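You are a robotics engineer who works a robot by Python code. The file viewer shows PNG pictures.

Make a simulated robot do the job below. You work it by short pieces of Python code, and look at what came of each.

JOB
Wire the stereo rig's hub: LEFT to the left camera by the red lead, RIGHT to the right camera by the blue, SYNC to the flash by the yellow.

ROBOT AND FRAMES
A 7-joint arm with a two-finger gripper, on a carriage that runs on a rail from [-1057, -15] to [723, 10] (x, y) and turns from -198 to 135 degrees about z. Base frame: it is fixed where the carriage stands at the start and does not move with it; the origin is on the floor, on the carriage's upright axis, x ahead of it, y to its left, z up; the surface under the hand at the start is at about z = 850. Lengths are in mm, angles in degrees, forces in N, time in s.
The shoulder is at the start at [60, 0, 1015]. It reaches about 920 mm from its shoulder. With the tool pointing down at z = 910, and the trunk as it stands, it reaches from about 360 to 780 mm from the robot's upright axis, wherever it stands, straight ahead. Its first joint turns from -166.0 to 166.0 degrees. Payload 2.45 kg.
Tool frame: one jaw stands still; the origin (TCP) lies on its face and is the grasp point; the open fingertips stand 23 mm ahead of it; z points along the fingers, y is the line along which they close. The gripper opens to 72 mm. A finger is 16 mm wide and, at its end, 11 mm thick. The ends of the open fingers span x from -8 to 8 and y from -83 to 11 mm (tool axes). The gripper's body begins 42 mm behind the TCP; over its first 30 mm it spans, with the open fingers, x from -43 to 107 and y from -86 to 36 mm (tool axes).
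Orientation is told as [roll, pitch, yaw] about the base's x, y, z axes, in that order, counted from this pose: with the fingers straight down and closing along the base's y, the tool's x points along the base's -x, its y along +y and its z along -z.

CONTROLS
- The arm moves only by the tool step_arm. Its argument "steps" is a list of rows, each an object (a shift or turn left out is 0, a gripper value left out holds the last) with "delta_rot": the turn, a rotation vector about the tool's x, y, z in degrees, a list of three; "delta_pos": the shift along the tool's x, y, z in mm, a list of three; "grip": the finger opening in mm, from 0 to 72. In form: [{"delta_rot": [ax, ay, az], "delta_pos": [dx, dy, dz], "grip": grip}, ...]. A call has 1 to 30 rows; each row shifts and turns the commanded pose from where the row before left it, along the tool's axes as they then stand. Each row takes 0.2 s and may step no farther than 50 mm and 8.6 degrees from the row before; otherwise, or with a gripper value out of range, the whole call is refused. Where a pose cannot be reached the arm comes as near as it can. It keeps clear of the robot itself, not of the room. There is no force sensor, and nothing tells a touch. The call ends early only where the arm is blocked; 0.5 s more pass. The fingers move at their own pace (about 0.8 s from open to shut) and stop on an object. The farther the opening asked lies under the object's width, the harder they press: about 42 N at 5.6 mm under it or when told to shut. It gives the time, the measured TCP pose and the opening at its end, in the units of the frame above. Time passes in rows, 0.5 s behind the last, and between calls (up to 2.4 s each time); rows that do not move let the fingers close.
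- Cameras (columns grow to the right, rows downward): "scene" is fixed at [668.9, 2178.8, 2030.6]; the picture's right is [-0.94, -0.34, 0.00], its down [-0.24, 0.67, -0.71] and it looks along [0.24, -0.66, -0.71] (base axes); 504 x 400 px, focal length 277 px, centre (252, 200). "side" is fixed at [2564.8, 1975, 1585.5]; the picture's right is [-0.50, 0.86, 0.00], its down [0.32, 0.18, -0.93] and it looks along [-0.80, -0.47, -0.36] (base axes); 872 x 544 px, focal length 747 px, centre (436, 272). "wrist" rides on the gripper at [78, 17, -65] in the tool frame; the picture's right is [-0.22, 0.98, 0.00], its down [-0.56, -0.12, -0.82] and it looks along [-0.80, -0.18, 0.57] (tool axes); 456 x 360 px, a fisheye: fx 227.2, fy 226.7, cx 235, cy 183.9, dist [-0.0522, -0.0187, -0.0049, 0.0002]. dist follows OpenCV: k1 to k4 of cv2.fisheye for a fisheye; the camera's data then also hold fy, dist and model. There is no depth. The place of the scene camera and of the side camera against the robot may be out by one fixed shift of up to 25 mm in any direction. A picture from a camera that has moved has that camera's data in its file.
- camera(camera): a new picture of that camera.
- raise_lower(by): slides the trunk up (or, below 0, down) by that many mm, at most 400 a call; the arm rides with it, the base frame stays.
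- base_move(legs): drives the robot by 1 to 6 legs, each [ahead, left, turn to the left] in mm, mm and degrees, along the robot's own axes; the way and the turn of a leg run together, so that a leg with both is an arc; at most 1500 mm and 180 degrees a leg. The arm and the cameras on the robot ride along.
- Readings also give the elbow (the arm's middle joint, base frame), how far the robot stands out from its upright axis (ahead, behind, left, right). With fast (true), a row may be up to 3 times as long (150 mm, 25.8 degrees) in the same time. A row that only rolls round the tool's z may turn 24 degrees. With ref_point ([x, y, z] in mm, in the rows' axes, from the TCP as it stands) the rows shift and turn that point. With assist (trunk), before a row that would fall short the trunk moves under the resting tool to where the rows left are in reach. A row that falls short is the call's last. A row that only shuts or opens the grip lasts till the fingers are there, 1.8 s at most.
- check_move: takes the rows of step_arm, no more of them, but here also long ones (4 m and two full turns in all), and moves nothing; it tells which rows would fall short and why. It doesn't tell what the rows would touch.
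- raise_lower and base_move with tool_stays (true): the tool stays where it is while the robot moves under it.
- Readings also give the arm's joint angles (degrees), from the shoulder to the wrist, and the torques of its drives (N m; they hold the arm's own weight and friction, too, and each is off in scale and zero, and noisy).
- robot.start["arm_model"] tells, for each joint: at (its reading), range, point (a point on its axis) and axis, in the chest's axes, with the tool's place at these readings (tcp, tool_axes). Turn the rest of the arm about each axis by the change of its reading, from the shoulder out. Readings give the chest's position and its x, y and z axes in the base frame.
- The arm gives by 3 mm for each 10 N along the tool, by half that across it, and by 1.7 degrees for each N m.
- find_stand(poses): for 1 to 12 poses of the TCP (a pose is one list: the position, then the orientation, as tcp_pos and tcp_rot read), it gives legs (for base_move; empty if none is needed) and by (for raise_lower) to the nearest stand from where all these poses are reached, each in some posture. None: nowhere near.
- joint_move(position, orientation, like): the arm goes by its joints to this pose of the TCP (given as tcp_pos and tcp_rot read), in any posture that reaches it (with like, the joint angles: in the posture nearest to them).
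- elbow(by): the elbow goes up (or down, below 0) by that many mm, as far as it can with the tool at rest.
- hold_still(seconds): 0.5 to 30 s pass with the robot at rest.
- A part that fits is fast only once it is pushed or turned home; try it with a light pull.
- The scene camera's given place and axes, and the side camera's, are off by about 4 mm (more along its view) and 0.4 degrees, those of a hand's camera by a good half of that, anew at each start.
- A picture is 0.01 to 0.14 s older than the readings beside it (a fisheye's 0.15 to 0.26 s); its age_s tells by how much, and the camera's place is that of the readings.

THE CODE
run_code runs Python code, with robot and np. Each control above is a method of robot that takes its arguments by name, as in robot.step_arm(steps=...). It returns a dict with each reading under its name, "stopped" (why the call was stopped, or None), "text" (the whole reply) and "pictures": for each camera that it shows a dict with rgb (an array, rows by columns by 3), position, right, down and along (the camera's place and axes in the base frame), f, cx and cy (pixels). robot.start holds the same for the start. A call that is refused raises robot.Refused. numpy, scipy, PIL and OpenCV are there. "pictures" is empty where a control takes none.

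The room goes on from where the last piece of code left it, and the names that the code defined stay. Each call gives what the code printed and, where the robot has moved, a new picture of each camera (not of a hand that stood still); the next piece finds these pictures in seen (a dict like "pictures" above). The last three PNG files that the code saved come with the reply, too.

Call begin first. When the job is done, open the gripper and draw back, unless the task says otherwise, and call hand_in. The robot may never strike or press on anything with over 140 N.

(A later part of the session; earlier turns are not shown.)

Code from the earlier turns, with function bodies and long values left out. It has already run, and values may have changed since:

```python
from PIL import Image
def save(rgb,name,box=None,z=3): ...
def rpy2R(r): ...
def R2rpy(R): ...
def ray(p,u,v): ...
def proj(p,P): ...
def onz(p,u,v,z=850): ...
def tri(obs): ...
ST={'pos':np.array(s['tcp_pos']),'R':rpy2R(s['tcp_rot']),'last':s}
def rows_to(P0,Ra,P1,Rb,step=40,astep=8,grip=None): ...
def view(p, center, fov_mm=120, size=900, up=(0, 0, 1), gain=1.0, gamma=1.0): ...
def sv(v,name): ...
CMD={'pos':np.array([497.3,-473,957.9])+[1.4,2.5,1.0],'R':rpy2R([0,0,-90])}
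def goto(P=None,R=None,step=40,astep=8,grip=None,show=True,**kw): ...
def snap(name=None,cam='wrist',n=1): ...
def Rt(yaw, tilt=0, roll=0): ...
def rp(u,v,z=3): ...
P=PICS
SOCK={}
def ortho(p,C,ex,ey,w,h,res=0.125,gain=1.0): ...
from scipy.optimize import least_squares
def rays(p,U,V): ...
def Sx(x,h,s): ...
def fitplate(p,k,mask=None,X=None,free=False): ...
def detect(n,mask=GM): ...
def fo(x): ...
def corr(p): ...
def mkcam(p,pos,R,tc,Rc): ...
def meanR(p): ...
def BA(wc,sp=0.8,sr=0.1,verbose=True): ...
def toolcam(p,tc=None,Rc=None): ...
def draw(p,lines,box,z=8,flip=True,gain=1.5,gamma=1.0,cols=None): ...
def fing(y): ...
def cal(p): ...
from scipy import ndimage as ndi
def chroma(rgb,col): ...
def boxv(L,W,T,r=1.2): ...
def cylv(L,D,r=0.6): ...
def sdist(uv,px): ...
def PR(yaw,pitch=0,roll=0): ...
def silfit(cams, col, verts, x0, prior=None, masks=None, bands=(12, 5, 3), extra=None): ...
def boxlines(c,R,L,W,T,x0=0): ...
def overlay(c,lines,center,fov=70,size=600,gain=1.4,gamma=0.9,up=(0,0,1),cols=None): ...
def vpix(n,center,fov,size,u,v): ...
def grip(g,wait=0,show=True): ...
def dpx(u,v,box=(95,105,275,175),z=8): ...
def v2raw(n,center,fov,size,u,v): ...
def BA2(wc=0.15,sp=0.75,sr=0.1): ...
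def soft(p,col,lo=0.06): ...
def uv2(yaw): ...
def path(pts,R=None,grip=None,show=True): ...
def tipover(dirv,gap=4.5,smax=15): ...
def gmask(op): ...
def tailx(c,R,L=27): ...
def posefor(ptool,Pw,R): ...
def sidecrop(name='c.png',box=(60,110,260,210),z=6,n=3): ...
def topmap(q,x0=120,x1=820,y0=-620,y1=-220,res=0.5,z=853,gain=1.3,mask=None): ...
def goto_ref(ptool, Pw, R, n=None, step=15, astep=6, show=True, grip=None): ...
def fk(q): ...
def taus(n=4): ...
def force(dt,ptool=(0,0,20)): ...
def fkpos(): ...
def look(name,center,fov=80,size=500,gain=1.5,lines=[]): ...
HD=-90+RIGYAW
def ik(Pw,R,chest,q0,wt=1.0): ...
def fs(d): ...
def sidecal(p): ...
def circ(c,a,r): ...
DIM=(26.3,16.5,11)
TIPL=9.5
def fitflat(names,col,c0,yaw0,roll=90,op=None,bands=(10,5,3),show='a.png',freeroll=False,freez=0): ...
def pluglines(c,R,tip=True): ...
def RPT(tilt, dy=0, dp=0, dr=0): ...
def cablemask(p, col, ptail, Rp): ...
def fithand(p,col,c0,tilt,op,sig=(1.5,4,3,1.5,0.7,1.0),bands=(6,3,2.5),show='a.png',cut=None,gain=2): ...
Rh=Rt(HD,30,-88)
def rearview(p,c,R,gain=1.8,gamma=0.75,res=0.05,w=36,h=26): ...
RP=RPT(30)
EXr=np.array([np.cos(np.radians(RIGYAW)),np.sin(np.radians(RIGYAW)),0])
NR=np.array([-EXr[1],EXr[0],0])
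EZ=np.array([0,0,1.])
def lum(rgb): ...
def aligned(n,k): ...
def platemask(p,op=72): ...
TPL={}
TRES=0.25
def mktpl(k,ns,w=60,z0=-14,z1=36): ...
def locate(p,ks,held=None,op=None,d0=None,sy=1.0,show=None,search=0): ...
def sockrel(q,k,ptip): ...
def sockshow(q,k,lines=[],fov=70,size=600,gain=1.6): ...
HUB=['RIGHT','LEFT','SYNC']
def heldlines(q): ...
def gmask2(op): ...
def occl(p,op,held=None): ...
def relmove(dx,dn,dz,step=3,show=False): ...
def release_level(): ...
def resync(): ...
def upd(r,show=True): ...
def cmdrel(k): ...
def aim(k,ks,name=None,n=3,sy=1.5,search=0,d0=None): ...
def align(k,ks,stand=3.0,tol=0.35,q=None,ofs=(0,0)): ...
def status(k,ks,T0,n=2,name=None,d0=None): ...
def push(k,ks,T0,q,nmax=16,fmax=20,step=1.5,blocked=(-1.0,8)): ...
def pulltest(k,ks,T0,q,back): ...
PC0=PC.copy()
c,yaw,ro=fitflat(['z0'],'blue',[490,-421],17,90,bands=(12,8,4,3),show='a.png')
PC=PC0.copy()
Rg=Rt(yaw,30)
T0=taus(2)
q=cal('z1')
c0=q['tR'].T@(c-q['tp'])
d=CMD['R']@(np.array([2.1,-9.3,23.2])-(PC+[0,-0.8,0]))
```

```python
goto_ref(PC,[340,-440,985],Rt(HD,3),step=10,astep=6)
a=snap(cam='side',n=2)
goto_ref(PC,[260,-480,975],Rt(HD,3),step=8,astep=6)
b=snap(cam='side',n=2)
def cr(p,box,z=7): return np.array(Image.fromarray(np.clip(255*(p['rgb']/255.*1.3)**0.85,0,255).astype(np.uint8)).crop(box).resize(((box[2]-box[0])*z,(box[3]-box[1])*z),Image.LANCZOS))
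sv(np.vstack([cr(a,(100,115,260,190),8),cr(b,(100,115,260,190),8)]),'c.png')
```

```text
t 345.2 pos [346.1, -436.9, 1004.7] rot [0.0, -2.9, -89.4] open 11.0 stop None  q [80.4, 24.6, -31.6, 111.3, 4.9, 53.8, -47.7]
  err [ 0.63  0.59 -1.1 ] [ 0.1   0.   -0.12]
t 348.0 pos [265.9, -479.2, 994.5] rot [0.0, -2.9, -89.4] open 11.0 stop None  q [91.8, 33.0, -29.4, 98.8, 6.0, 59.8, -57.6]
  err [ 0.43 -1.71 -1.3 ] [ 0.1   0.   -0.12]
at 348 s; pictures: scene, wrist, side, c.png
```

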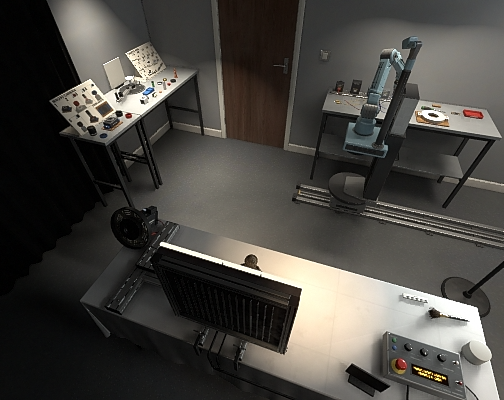

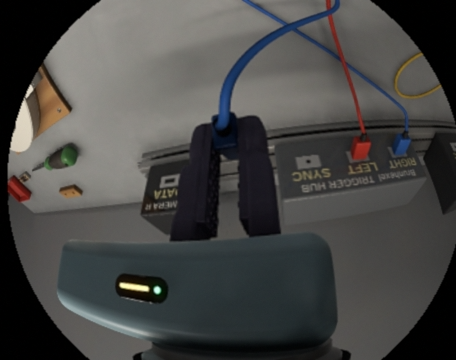

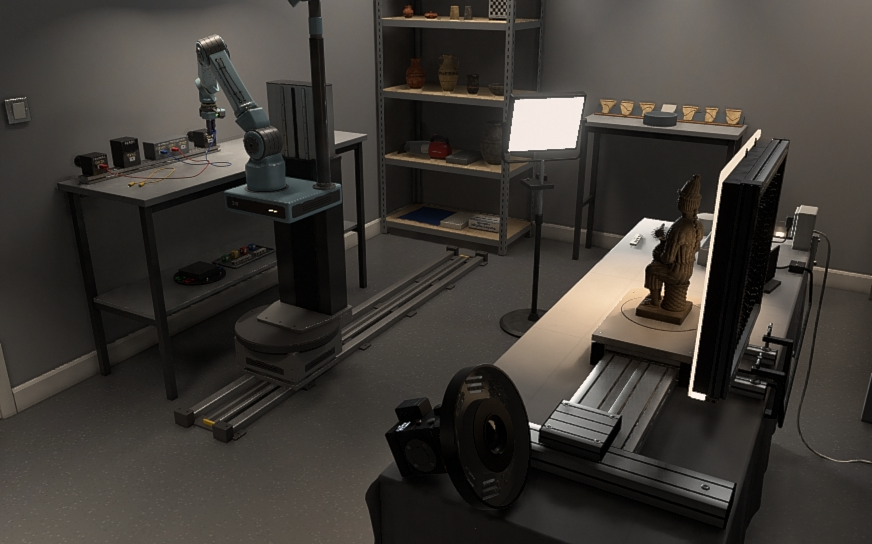

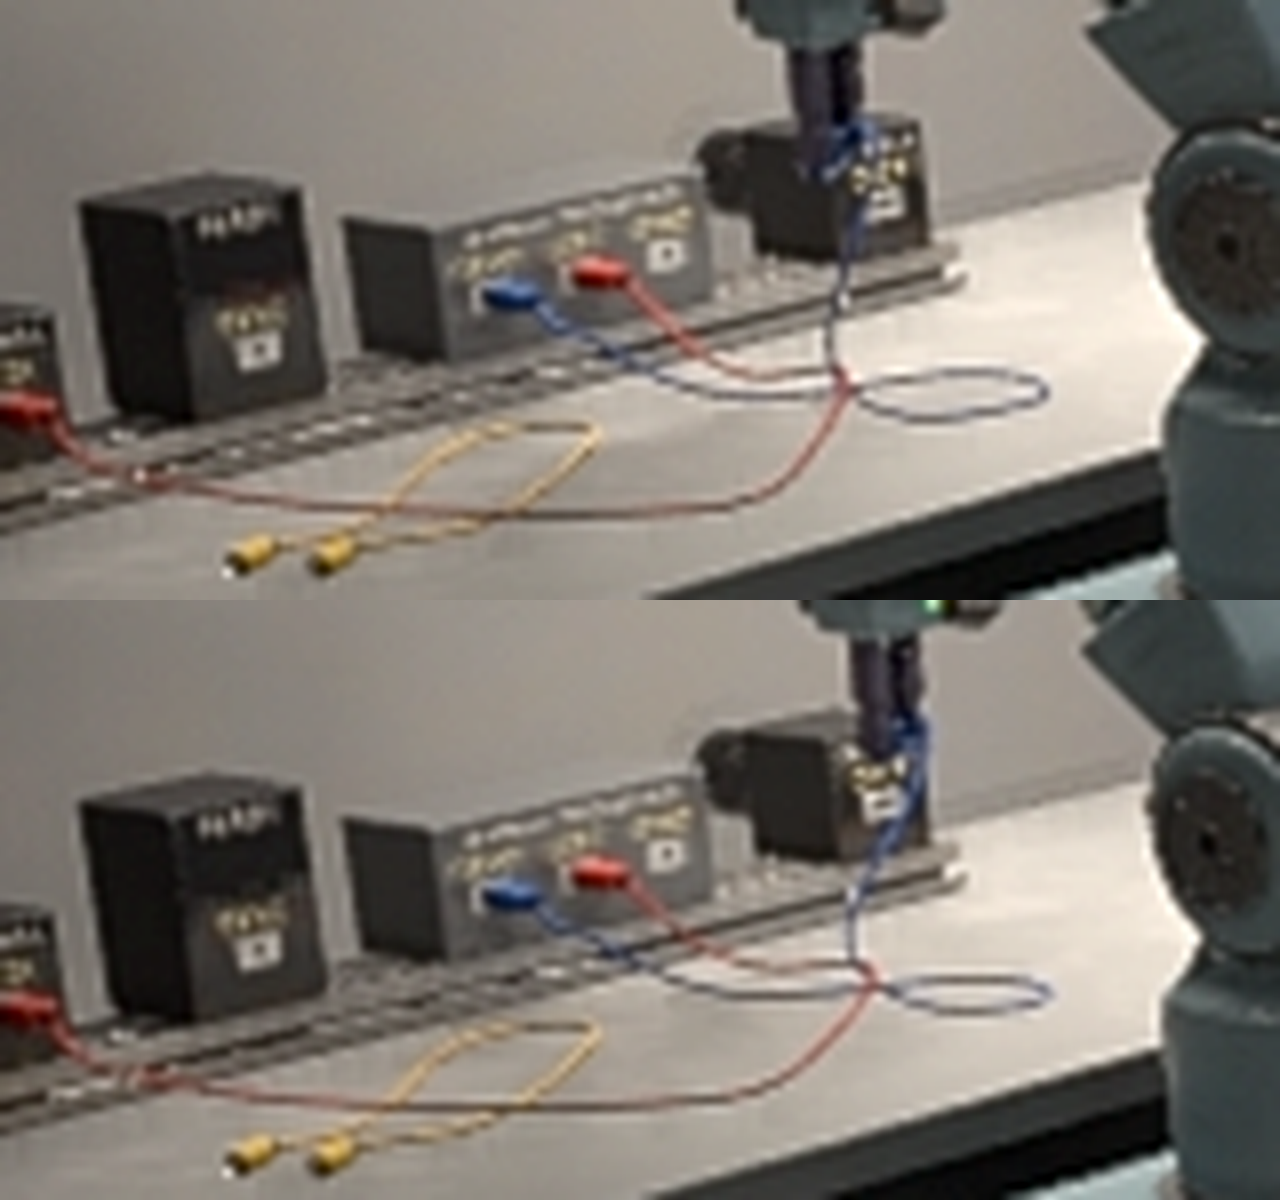

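```python
PCH=PC+1.3*RP[:,1]; PTIP=PCH+RP[:,0]*(DIM[0]/2+TIPL); HELD=boxv(*DIM)@RP.T+PCH
goto_ref(PC,[215,-505,975],Rt(HD,14,-45),step=10,astep=6); print(ST['last']['elbow'])
goto_ref(PTIP,SOCK['camR']+NR*35+EXr*15+[0,0,50],Rh,step=10,astep=6); print(ST['last']['elbow'],ST['last']['chest position'])
e,q=aim('camR',['camR'],'z5',n=5,sy=3,search=4.5)
sv(np.hstack([sockshow(q,'camR',heldlines(q),fov=120),sockshow(q,'camR',fov=300)]),'a.png'); sv(rearview(P['z5'],PCH,RP),'b.png'); sidecrop('c.png',(100,80,270,200),8);
```

```text
t 350.0 pos [234.0, -498.0, 984.2] rot [-45.7, -9.6, -79.3] open 11.0 stop None  q [61.9, 46.8, -59.7, 111.4, 0.2, 13.2, -24.5]
  err [ 1.08  0.41 -1.02] [ 0.28 -0.11  0.01]
[576.2, -286.5, 1281.9]
t 352.1 pos [193.5, -528.1, 957.9] rot [-88.0, -1.1, -59.3] open 11.0 stop None  q [55.2, 89.3, -80.4, 115.9, 26.3, -27.1, -10.1]
  err [ 0.08 -1.38  0.53] [ 0.05 -0.28 -0.  ]
[659.0, -349.5, 1016.7] [403.4, 5.5, 1017.1]
vis [17.26 35.75 49.02] vis-cmd [ 2.26  0.75 -0.98] d [ 1.15  1.63 -0.51] rms 0.22 [2271]
at 352 s; pictures: scene, wrist, side, a.png, b.png, c.png
```

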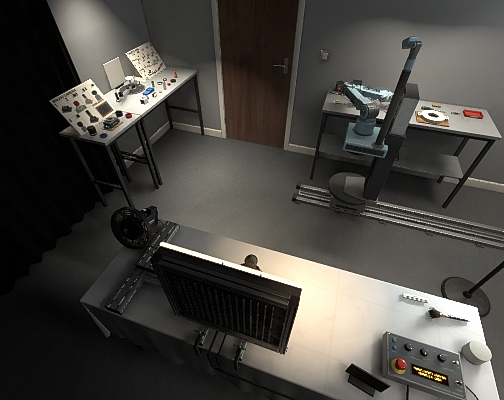

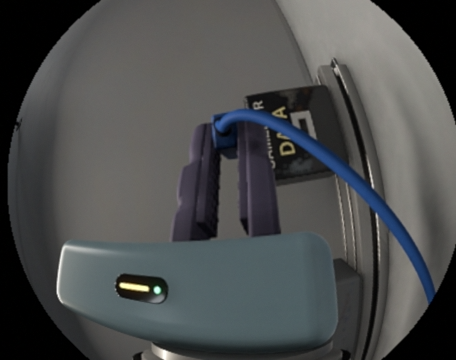

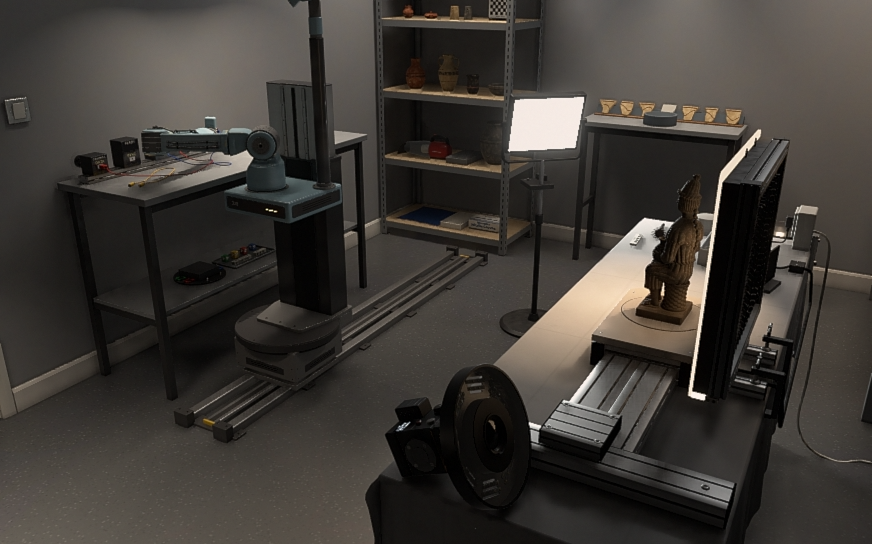

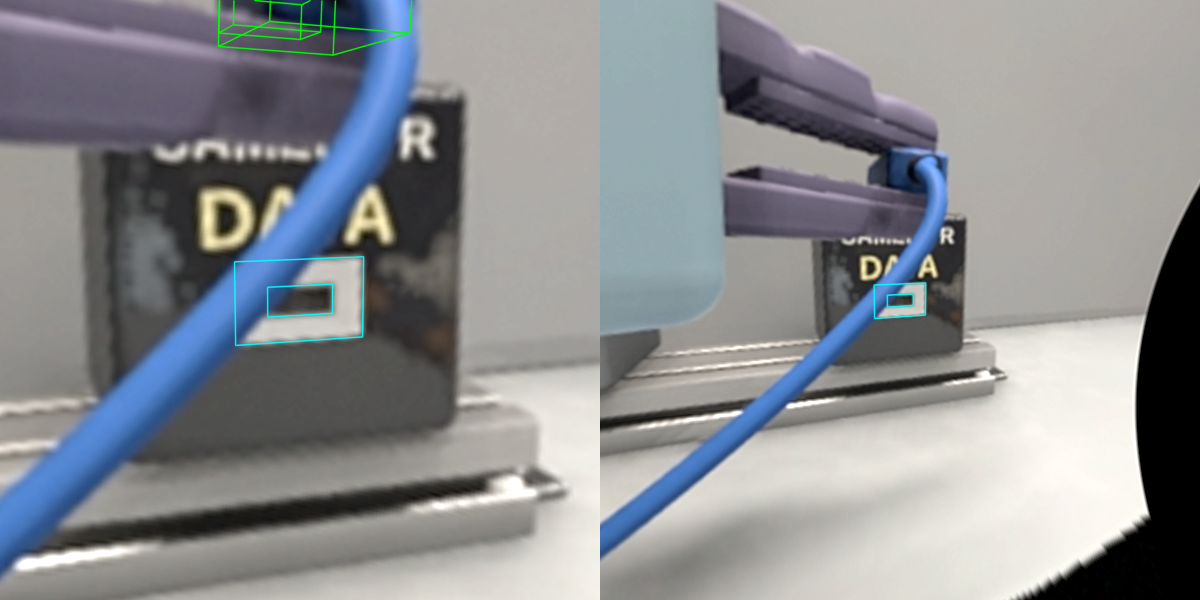

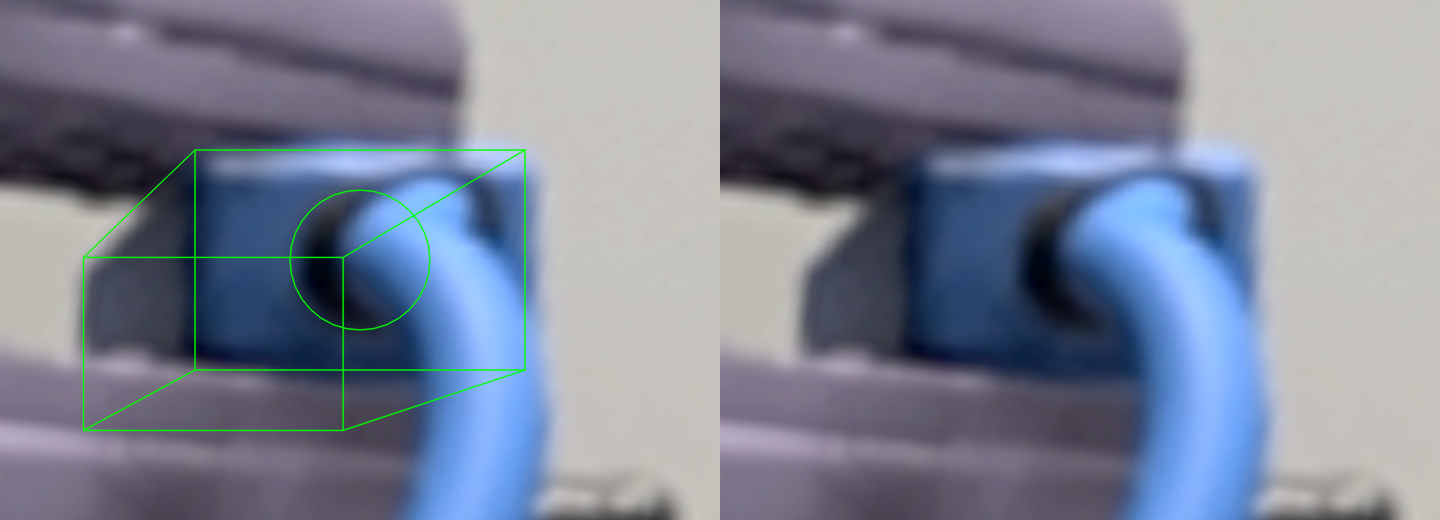

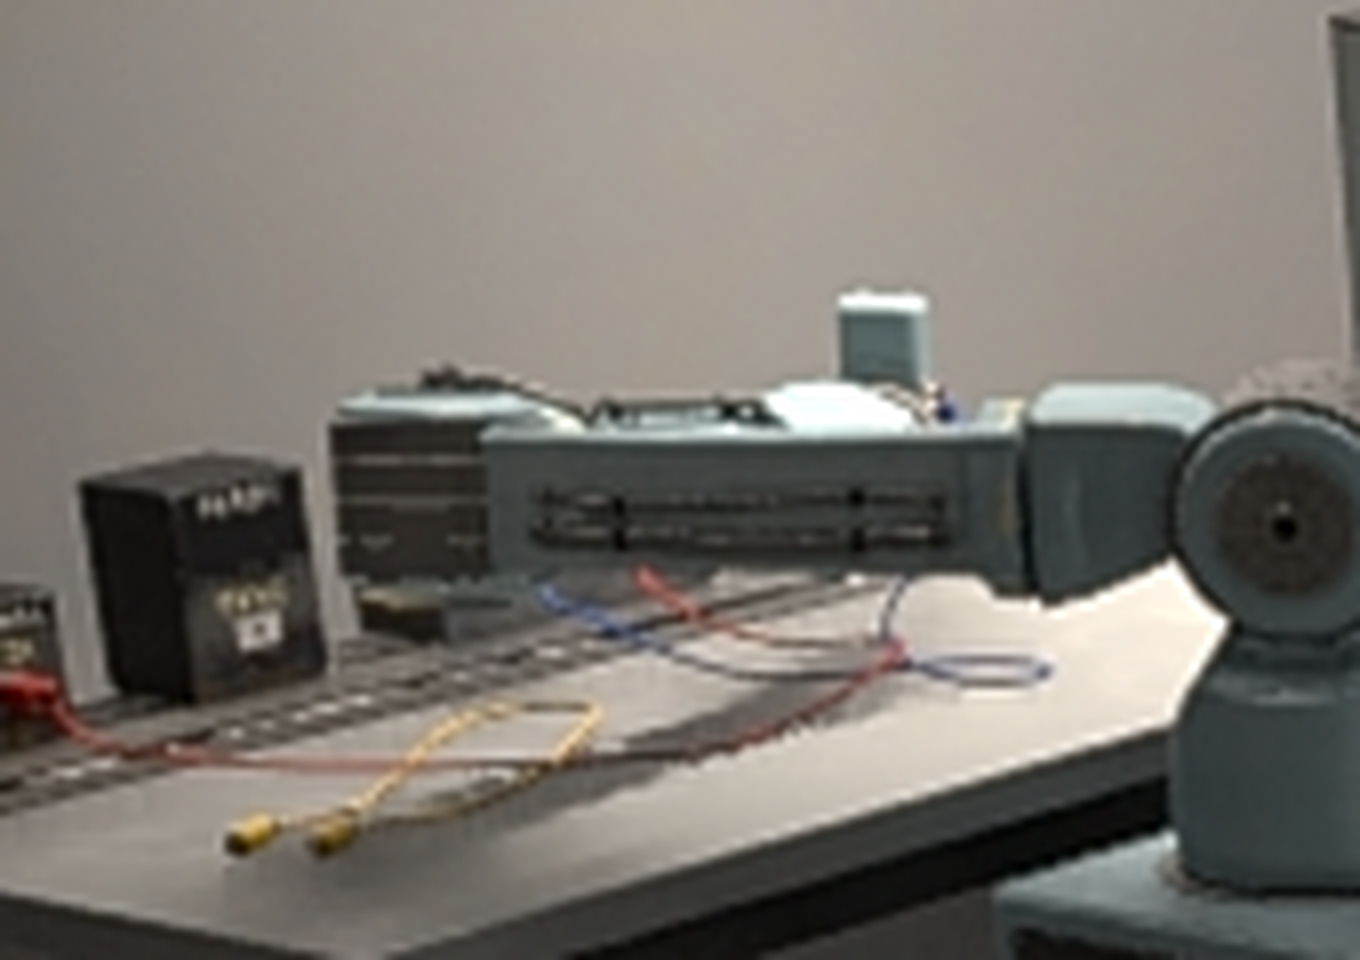

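```python
r=upd(robot.elbow(by=200)); print(r['elbow'],r['chest position'],ST['pos']-CMD['pos'])
sidecrop('c.png',(100,60,270,200),7);
```

```text
t 354.1 pos [193.4, -527.8, 957.7] rot [-87.8, -1.1, -59.4] open 11.0 stop None  q [73.8, 56.7, -41.1, 115.9, 67.2, -62.0, -61.7]
[535.9, -341.8, 1218.2] [402.8, 4.6, 1018.5] [-0.02 -1.08  0.33]
at 354 s; pictures: scene, wrist, side, c.png
```

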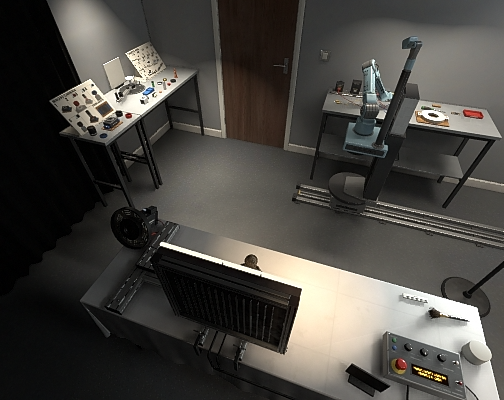

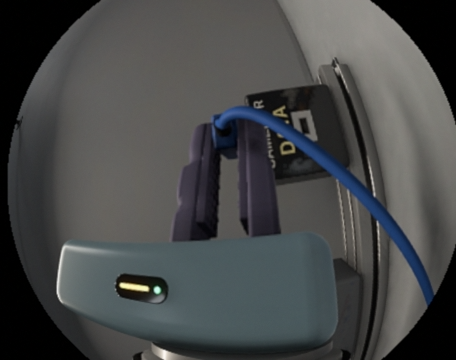

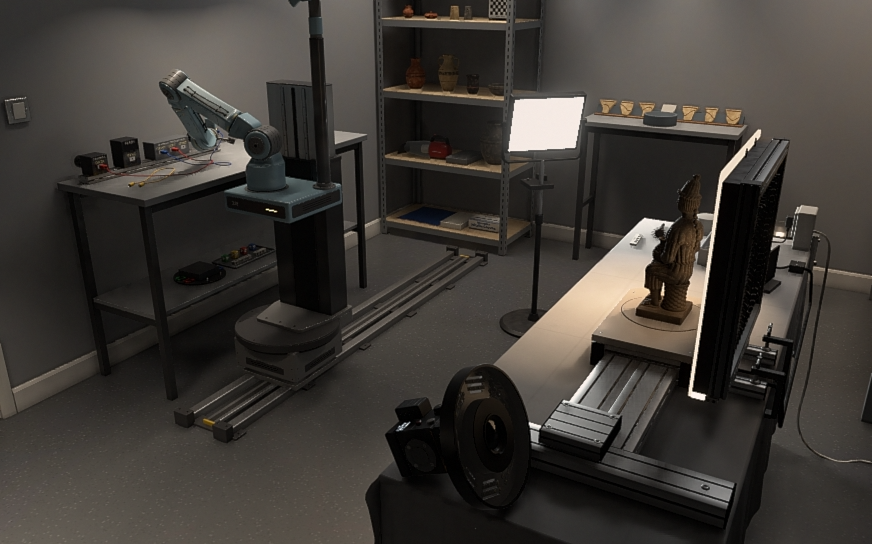

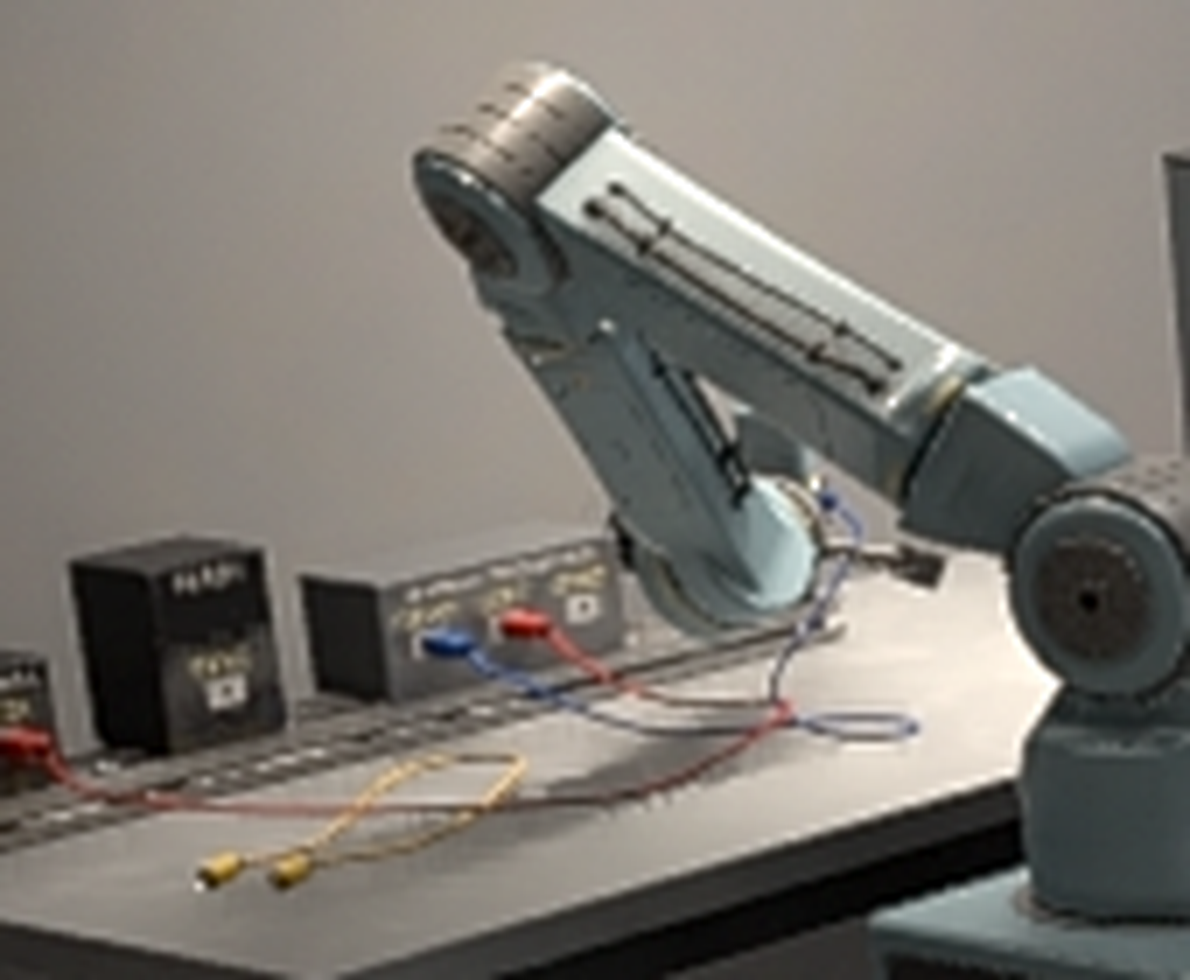

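```python
PCH=PC+1.05*RP[:,1]; PTIP=PCH+RP[:,0]*(DIM[0]/2+TIPL); HELD=boxv(*DIM)@RP.T+PCH
KS=['camR']
e,q=aim('camR',KS,sy=3,search=3)
relmove(4-e[0],14-e[1],32-e[2],step=5); T0=taus(3); e,q=aim('camR',KS,sy=2,d0=q['d'])
for dz in(-10,-8,-6,-4,-4):
    relmove(0,0,dz,step=3); F=force(taus(2)-T0,(0,0,-180)); print(F,ST['last']['elbow'],ST['pos']-CMD['pos'])
    if F[2]>6: break
e,q=aim('camR',KS,'z6',sy=1.5,d0=q['d'])
sv(np.hstack([sockshow(q,'camR',heldlines(q)),sockshow(q,'camR',fov=190)]),'a.png'); sidecrop('c.png',(100,100,250,200),9);
```

```text
vis [17.23 34.62 49.46] vis-cmd [ 2.48 -0.38 -0.53] d [2.22 0.38 0.63] rms 0.22 [2395]
vis [ 4.1  15.17 30.97] vis-cmd [ 2.58  0.79 -1.56] d [0.92 1.95 1.2 ] rms 0.24 [1304]
[0.38 0.9  0.42] [524.9, -360.0, 1185.2] [ 0.85  0.2  -0.31]
[-0.38 -0.58 -0.52] [526.5, -364.8, 1177.1] [ 0.95 -1.   -1.41]
[ 0.51 -1.2  -0.07] [522.4, -366.9, 1172.3] [ 1.35 -0.7  -1.71]
[-0.59 -2.26 -1.25] [525.1, -369.4, 1168.7] [ 0.35  1.1  -0.71]
[-0.05 -0.83 -0.94] [525.6, -369.9, 1164.5] [ 0.65  0.2  -1.31]
vis [ 3.74 15.75 -0.71] vis-cmd [ 2.22  1.37 -1.24] d [1.07 1.02 0.46] rms 0.14 [207]
at 364 s; pictures: scene, wrist, side, a.png, c.png
```

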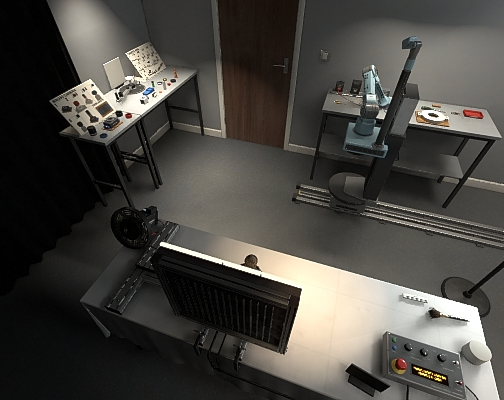

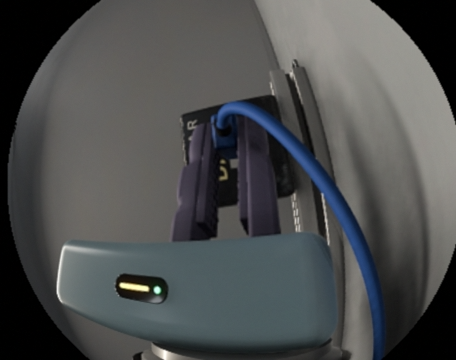

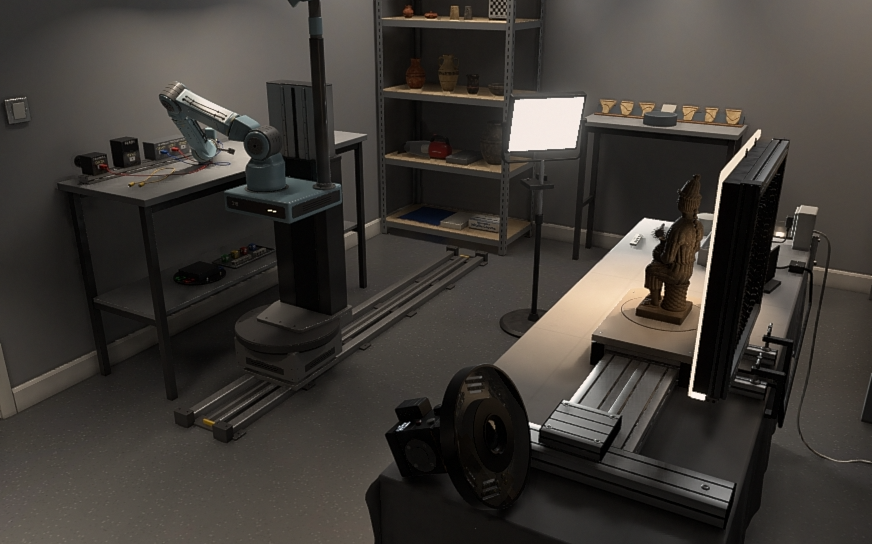

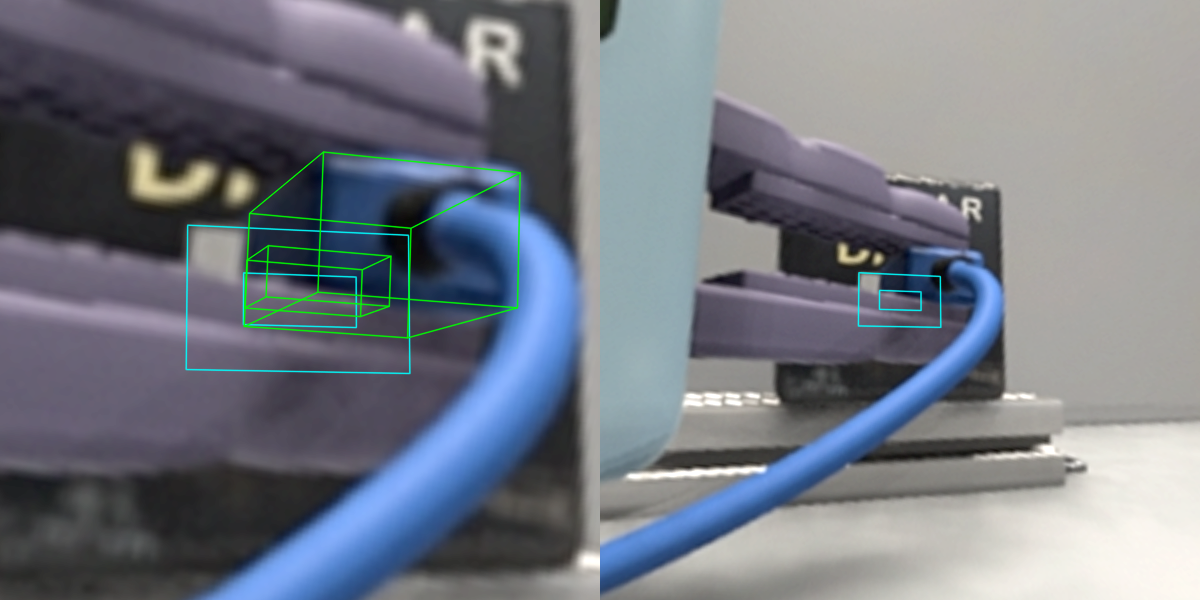

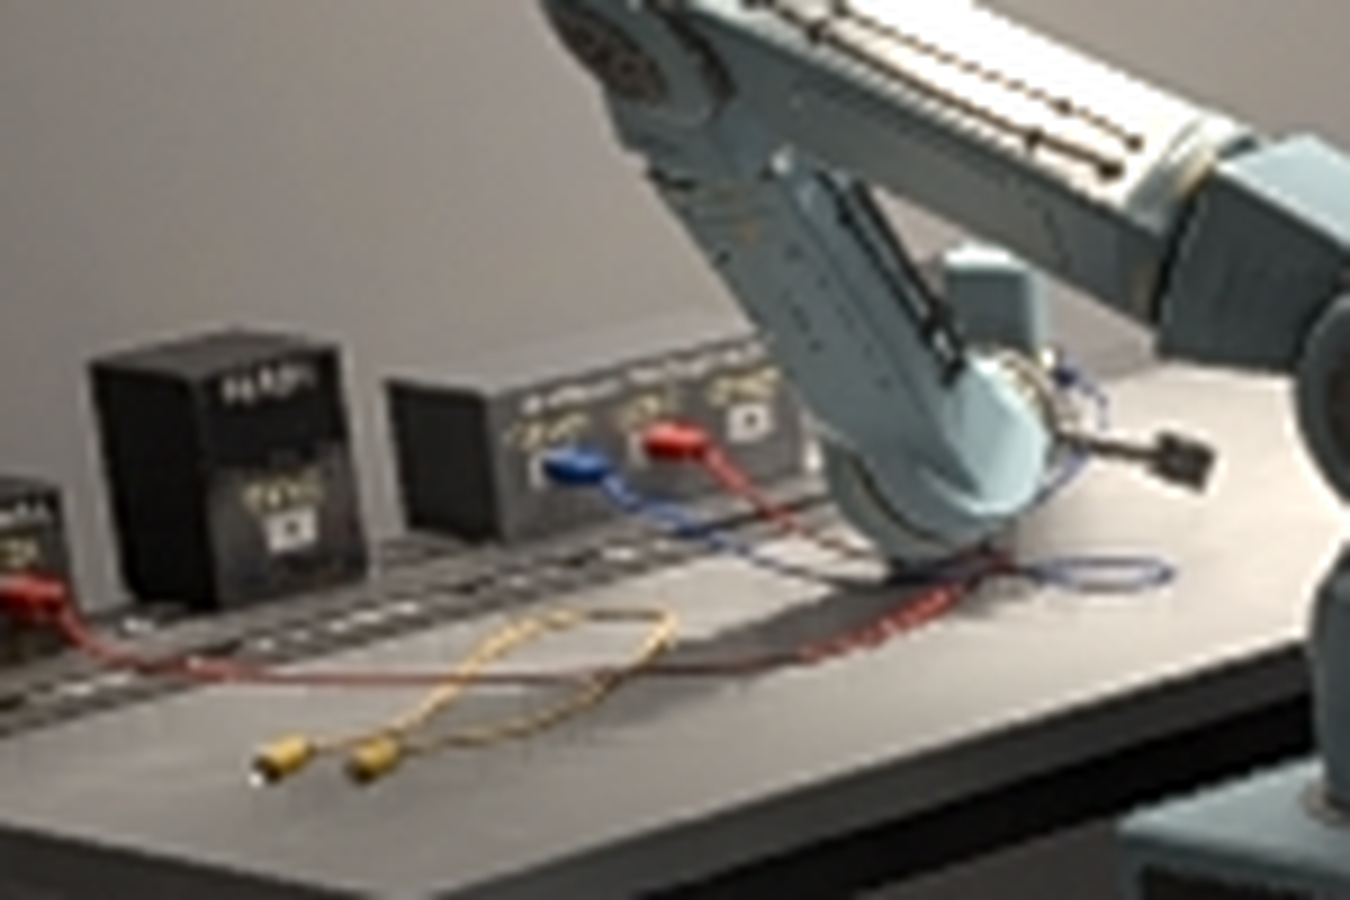

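```python
def locate(p,ks,held=None,op=None,d0=None,sy=1.0,show=None,search=0):
    q=cal(p); op=ST['last']['opening'] if op is None else op
    mk=occl(p,op,held).astype(np.float32); L=lum(p['rgb'].astype(np.float32)).astype(np.float32)
    data=[]
    for k in ks:
        T=TPL[k]; H,W=T['im'].shape
        uu,vv=np.meshgrid((np.arange(W)-(W-1)/2)*TRES,(np.arange(H)-(H-1)/2)*TRES)
        X=SOCK[k]+EZ*(T['z0']+T['z1'])/2-uu[...,None]*EXr-vv[...,None]*EZ
        ok=T['ok']&((abs(uu)<24)|((abs(uu)<30)&((k in HUB)|((uu>0)&(vv<-14)))))
        data.append((X[1::3,1::3][ok[1::3,1::3]],T['im'][1::3,1::3][ok[1::3,1::3]]))
    def samp(I,X,d,cval=0):
        uv=proj(q,X-d); return ndi.map_coordinates(I,[uv[:,1],uv[:,0]],order=1,cval=cval)
    d=np.zeros(3) if d0 is None else np.array(d0,float); dp=d.copy()
    def resid(d,sel,I):
        out=[np.zeros(1)]
        for (X,t),s_ in zip(data,sel):
            if s_.sum()<80: continue
            v=samp(I,X[s_],d); M=np.stack([t[s_],np.ones(s_.sum()),X[s_,0]-X[0,0],X[s_,2]-X[0,2]],1); co=np.linalg.lstsq(M,v,rcond=None)[0]
            out.append((M@co-v)/(np.std(v)+2))
        return np.concatenate(out)
    if search:
        best=None
        for a in np.arange(-search,search+.1,1.5):
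            for b in np.arange(-4.5,4.6,1.5):
                dd=dp+[a,0,b]; sel=[samp(mk,X,dd,cval=1)<0.1 for X,t in data]; rr=resid(dd,sel,L)
                if len(rr)>1 and (best is None or np.mean(rr**2)<best[0]): best=(np.mean(rr**2),dd)
        d=best[1]
    for sg in(1.5,0.5,0.3):
        I=ndi.gaussian_filter(L,sg); sel=[samp(mk,X,d,cval=1)<0.1 for X,t in data]
        f=lambda x:np.concatenate([resid(x,sel,I),[(x[1]-dp[1])/sy],(x-dp)/30])
        o=least_squares(f,d,loss='soft_l1',f_scale=0.5,jac=lambda x:np.stack([(f(x+e)-f(x-e))/0.4 for e in np.eye(3)*0.2],1)); d=o.x
    q['position']=q['position']+d; q['tp']=q['tp']+d; q['d']=d; q['rms']=np.sqrt(np.mean(o.fun**2)); q['n']=[int(s_.sum()) for s_ in sel]
    return q
e,q=align('camR',KS,stand=4.5,q=q); T0=taus(5); snap('z7',n=3)
a=sockshow(q,'camR',heldlines(q))
e,F,q=push('camR',KS,T0,q,blocked=(0.0,9))
p=snap('z8',n=3)
sv(np.hstack([a,sockshow(q,'camR',heldlines(q))]),'a.png'); sv(rearview(p,PCH,RP),'b.png')
```

```text
vis [ 3.65 15.45 -0.71] vis-cmd [ 2.12  1.07 -1.24] d [0.98 0.72 0.45] rms 0.20 [310]
vis [0.99 5.77 0.32] vis-cmd [ 2.75  2.34 -0.85] d [1.45 2.67 0.93] rms 0.26 [402]
vis [0.44 4.31 0.22] vis-cmd [ 3.09  2.15 -0.67] d [2.12 2.74 1.24] rms 0.27 [429]
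vis [0.08 3.75 0.09] vis-cmd [ 3.13  1.4  -0.6 ] d [0.98 1.32 1.86] rms 0.27 [416]
cmd [-3.05  0.85  0.69] vis [-0.74  2.2  -0.86] F [-0.96 -0.79 -0.11] rms 0.26
cmd [-3.05 -0.65  0.69] vis [-0.22  0.48 -0.1 ] F [-0.79  0.98  2.6 ] rms 0.29
cmd [-3.05 -2.15  0.69] vis [-0.29  0.14 -0.24] F [-0.53  1.86  2.86] rms 0.31
cmd [-3.05 -3.65  0.69] vis [-0.46 -1.04 -0.12] F [0.23 3.25 0.93] rms 0.29
cmd [-3.05 -5.15  0.69] vis [-0.19 -1.12 -0.26] F [1.93 7.69 1.29] rms 0.34
cmd [-3.05 -6.65  0.69] vis [-0.15 -2.5  -0.14] F [2.24 9.05 0.89] rms 0.32
cmd [-3.05 -8.15  0.69] vis [-0.25 -3.04 -0.09] F [ 1.9  10.46  1.23] rms 0.31
cmd [-3.05 -9.65  0.69] vis [-0.15 -3.68 -0.14] F [ 0.59 10.27  0.43] rms 0.34
cmd [ -3.05 -11.15   0.69] vis [-0.12 -5.23 -0.26] F [ 3.84 12.12  1.34] rms 0.33
cmd [ -3.05 -12.65   0.69] vis [ 0.06 -6.99 -0.49] F [ 3.9  11.59  3.39] rms 0.34
cmd [ -3.05 -14.15   0.69] vis [ 0.11 -7.09 -0.54] F [ 3.88 14.44  3.08] rms 0.35
cmd [ -3.05 -15.65   0.69] vis [ 0.08 -7.18 -0.52] F [ 5.42 18.07  3.56] rms 0.34
cmd [ -3.05 -17.15   0.69] vis [-0.07 -7.36 -0.47] F [ 4.15 21.95  3.17] rms 0.35
at 381 s; pictures: scene, wrist, side, a.png, b.png
```

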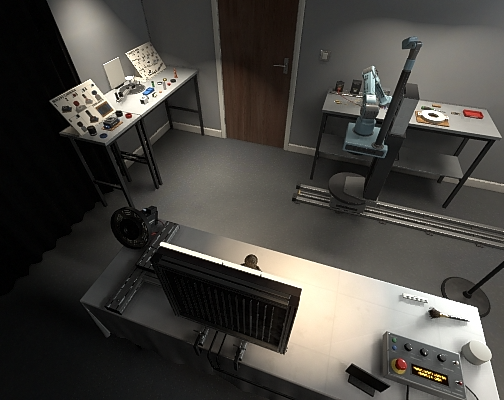

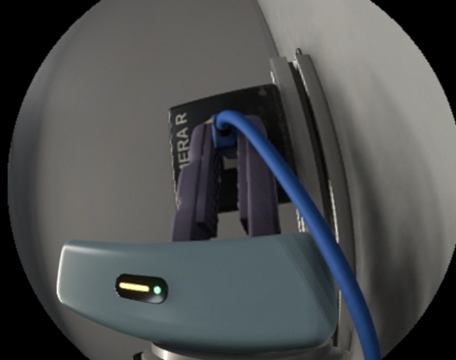

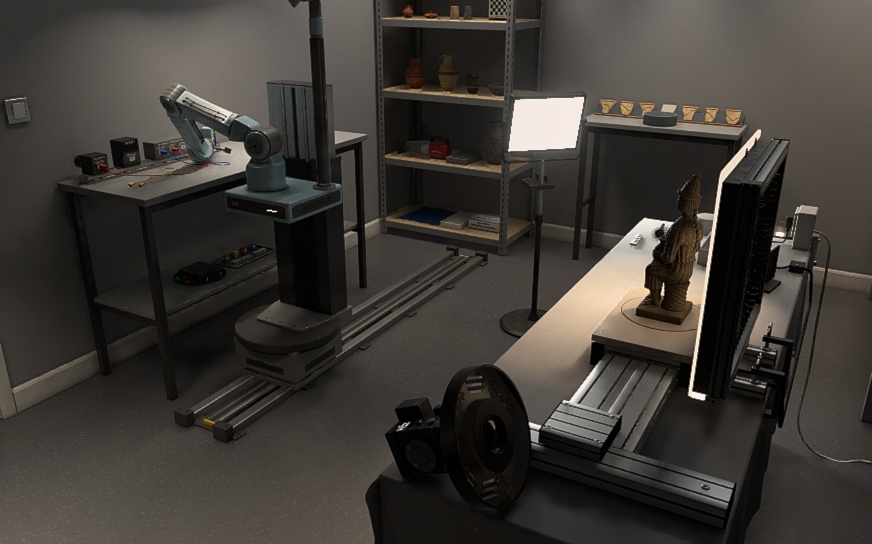

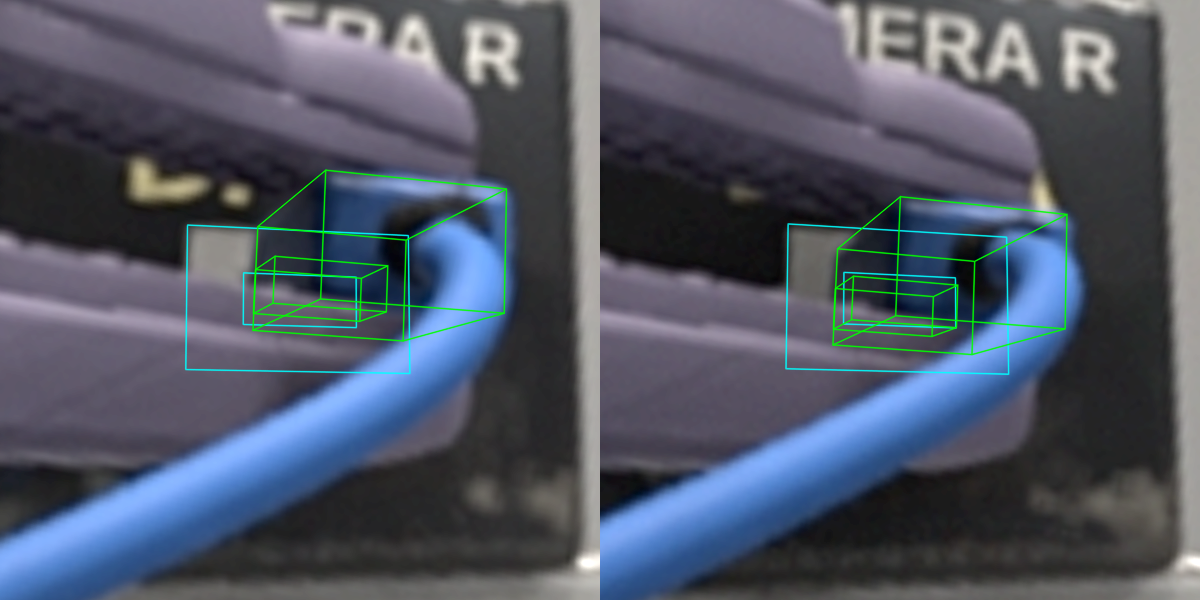

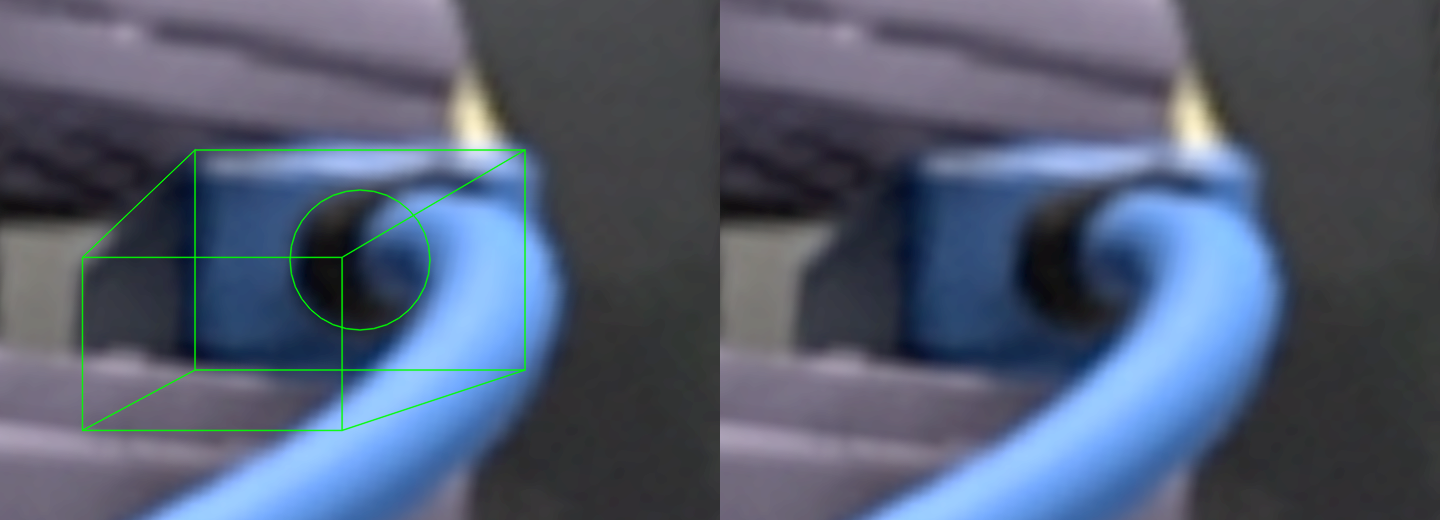

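```python
relmove(0.4,0,0.4)
q=pulltest('camR',KS,T0,q,7.5)
grip(22,1,show=False); relmove(0,0,-2); relmove(15,3,0,step=4); relmove(12,4,3,step=4)
p=snap('z9',n=3); q=locate(p,KS,None,sy=2,d0=q['d'])
seat=pluglines(SOCK['camR']+NR*DIM[0]/2,PR(HD),False)
sv(np.hstack([sockshow(q,'camR',seat,fov=80),sockshow(q,'camR',fov=80)]),'a.png')
relmove(6,4,25,step=6); relmove(5,20,60,step=12,show=True); sidecrop('c.png',(100,100,250,200),9);
```

```text
cmd [-2.65 -9.65  1.09] vis [ 0.04 -7.36 -0.43] F [0.75 3.76 0.47] rms 0.33
cmd [-2.65 -8.65  1.09] vis [-0.01 -7.46 -0.39] F [-0.57  0.51  0.19] rms 0.35
cmd [-2.65 -7.65  1.09] vis [-0.   -7.39 -0.42] F [-0.56 -2.59  0.04] rms 0.34
cmd [-2.65 -6.65  1.09] vis [-0.04 -7.52 -0.34] F [ 0.38 -4.44  0.18] rms 0.35
cmd [ -2.65 -12.65   1.09] vis [ 0.04 -7.36 -0.42] F [ 2.47 10.49  0.24] rms 0.34
cmd [-2.65 -8.85  1.09] vis [ 0.03 -7.34 -0.41] F [1.79 3.52 0.58] rms 0.35
t 395.6 pos [213.1, -540.0, 994.0] rot [-87.8, -1.1, -59.3] open 21.4 stop None  q [70.8, 52.3, -42.3, 115.0, 69.5, -58.5, -69.4]
  err [-1.08 -0.69 -0.47] [ 0.15 -0.45  0.  ]
at 396 s; pictures: scene, wrist, side, a.png, c.png
```

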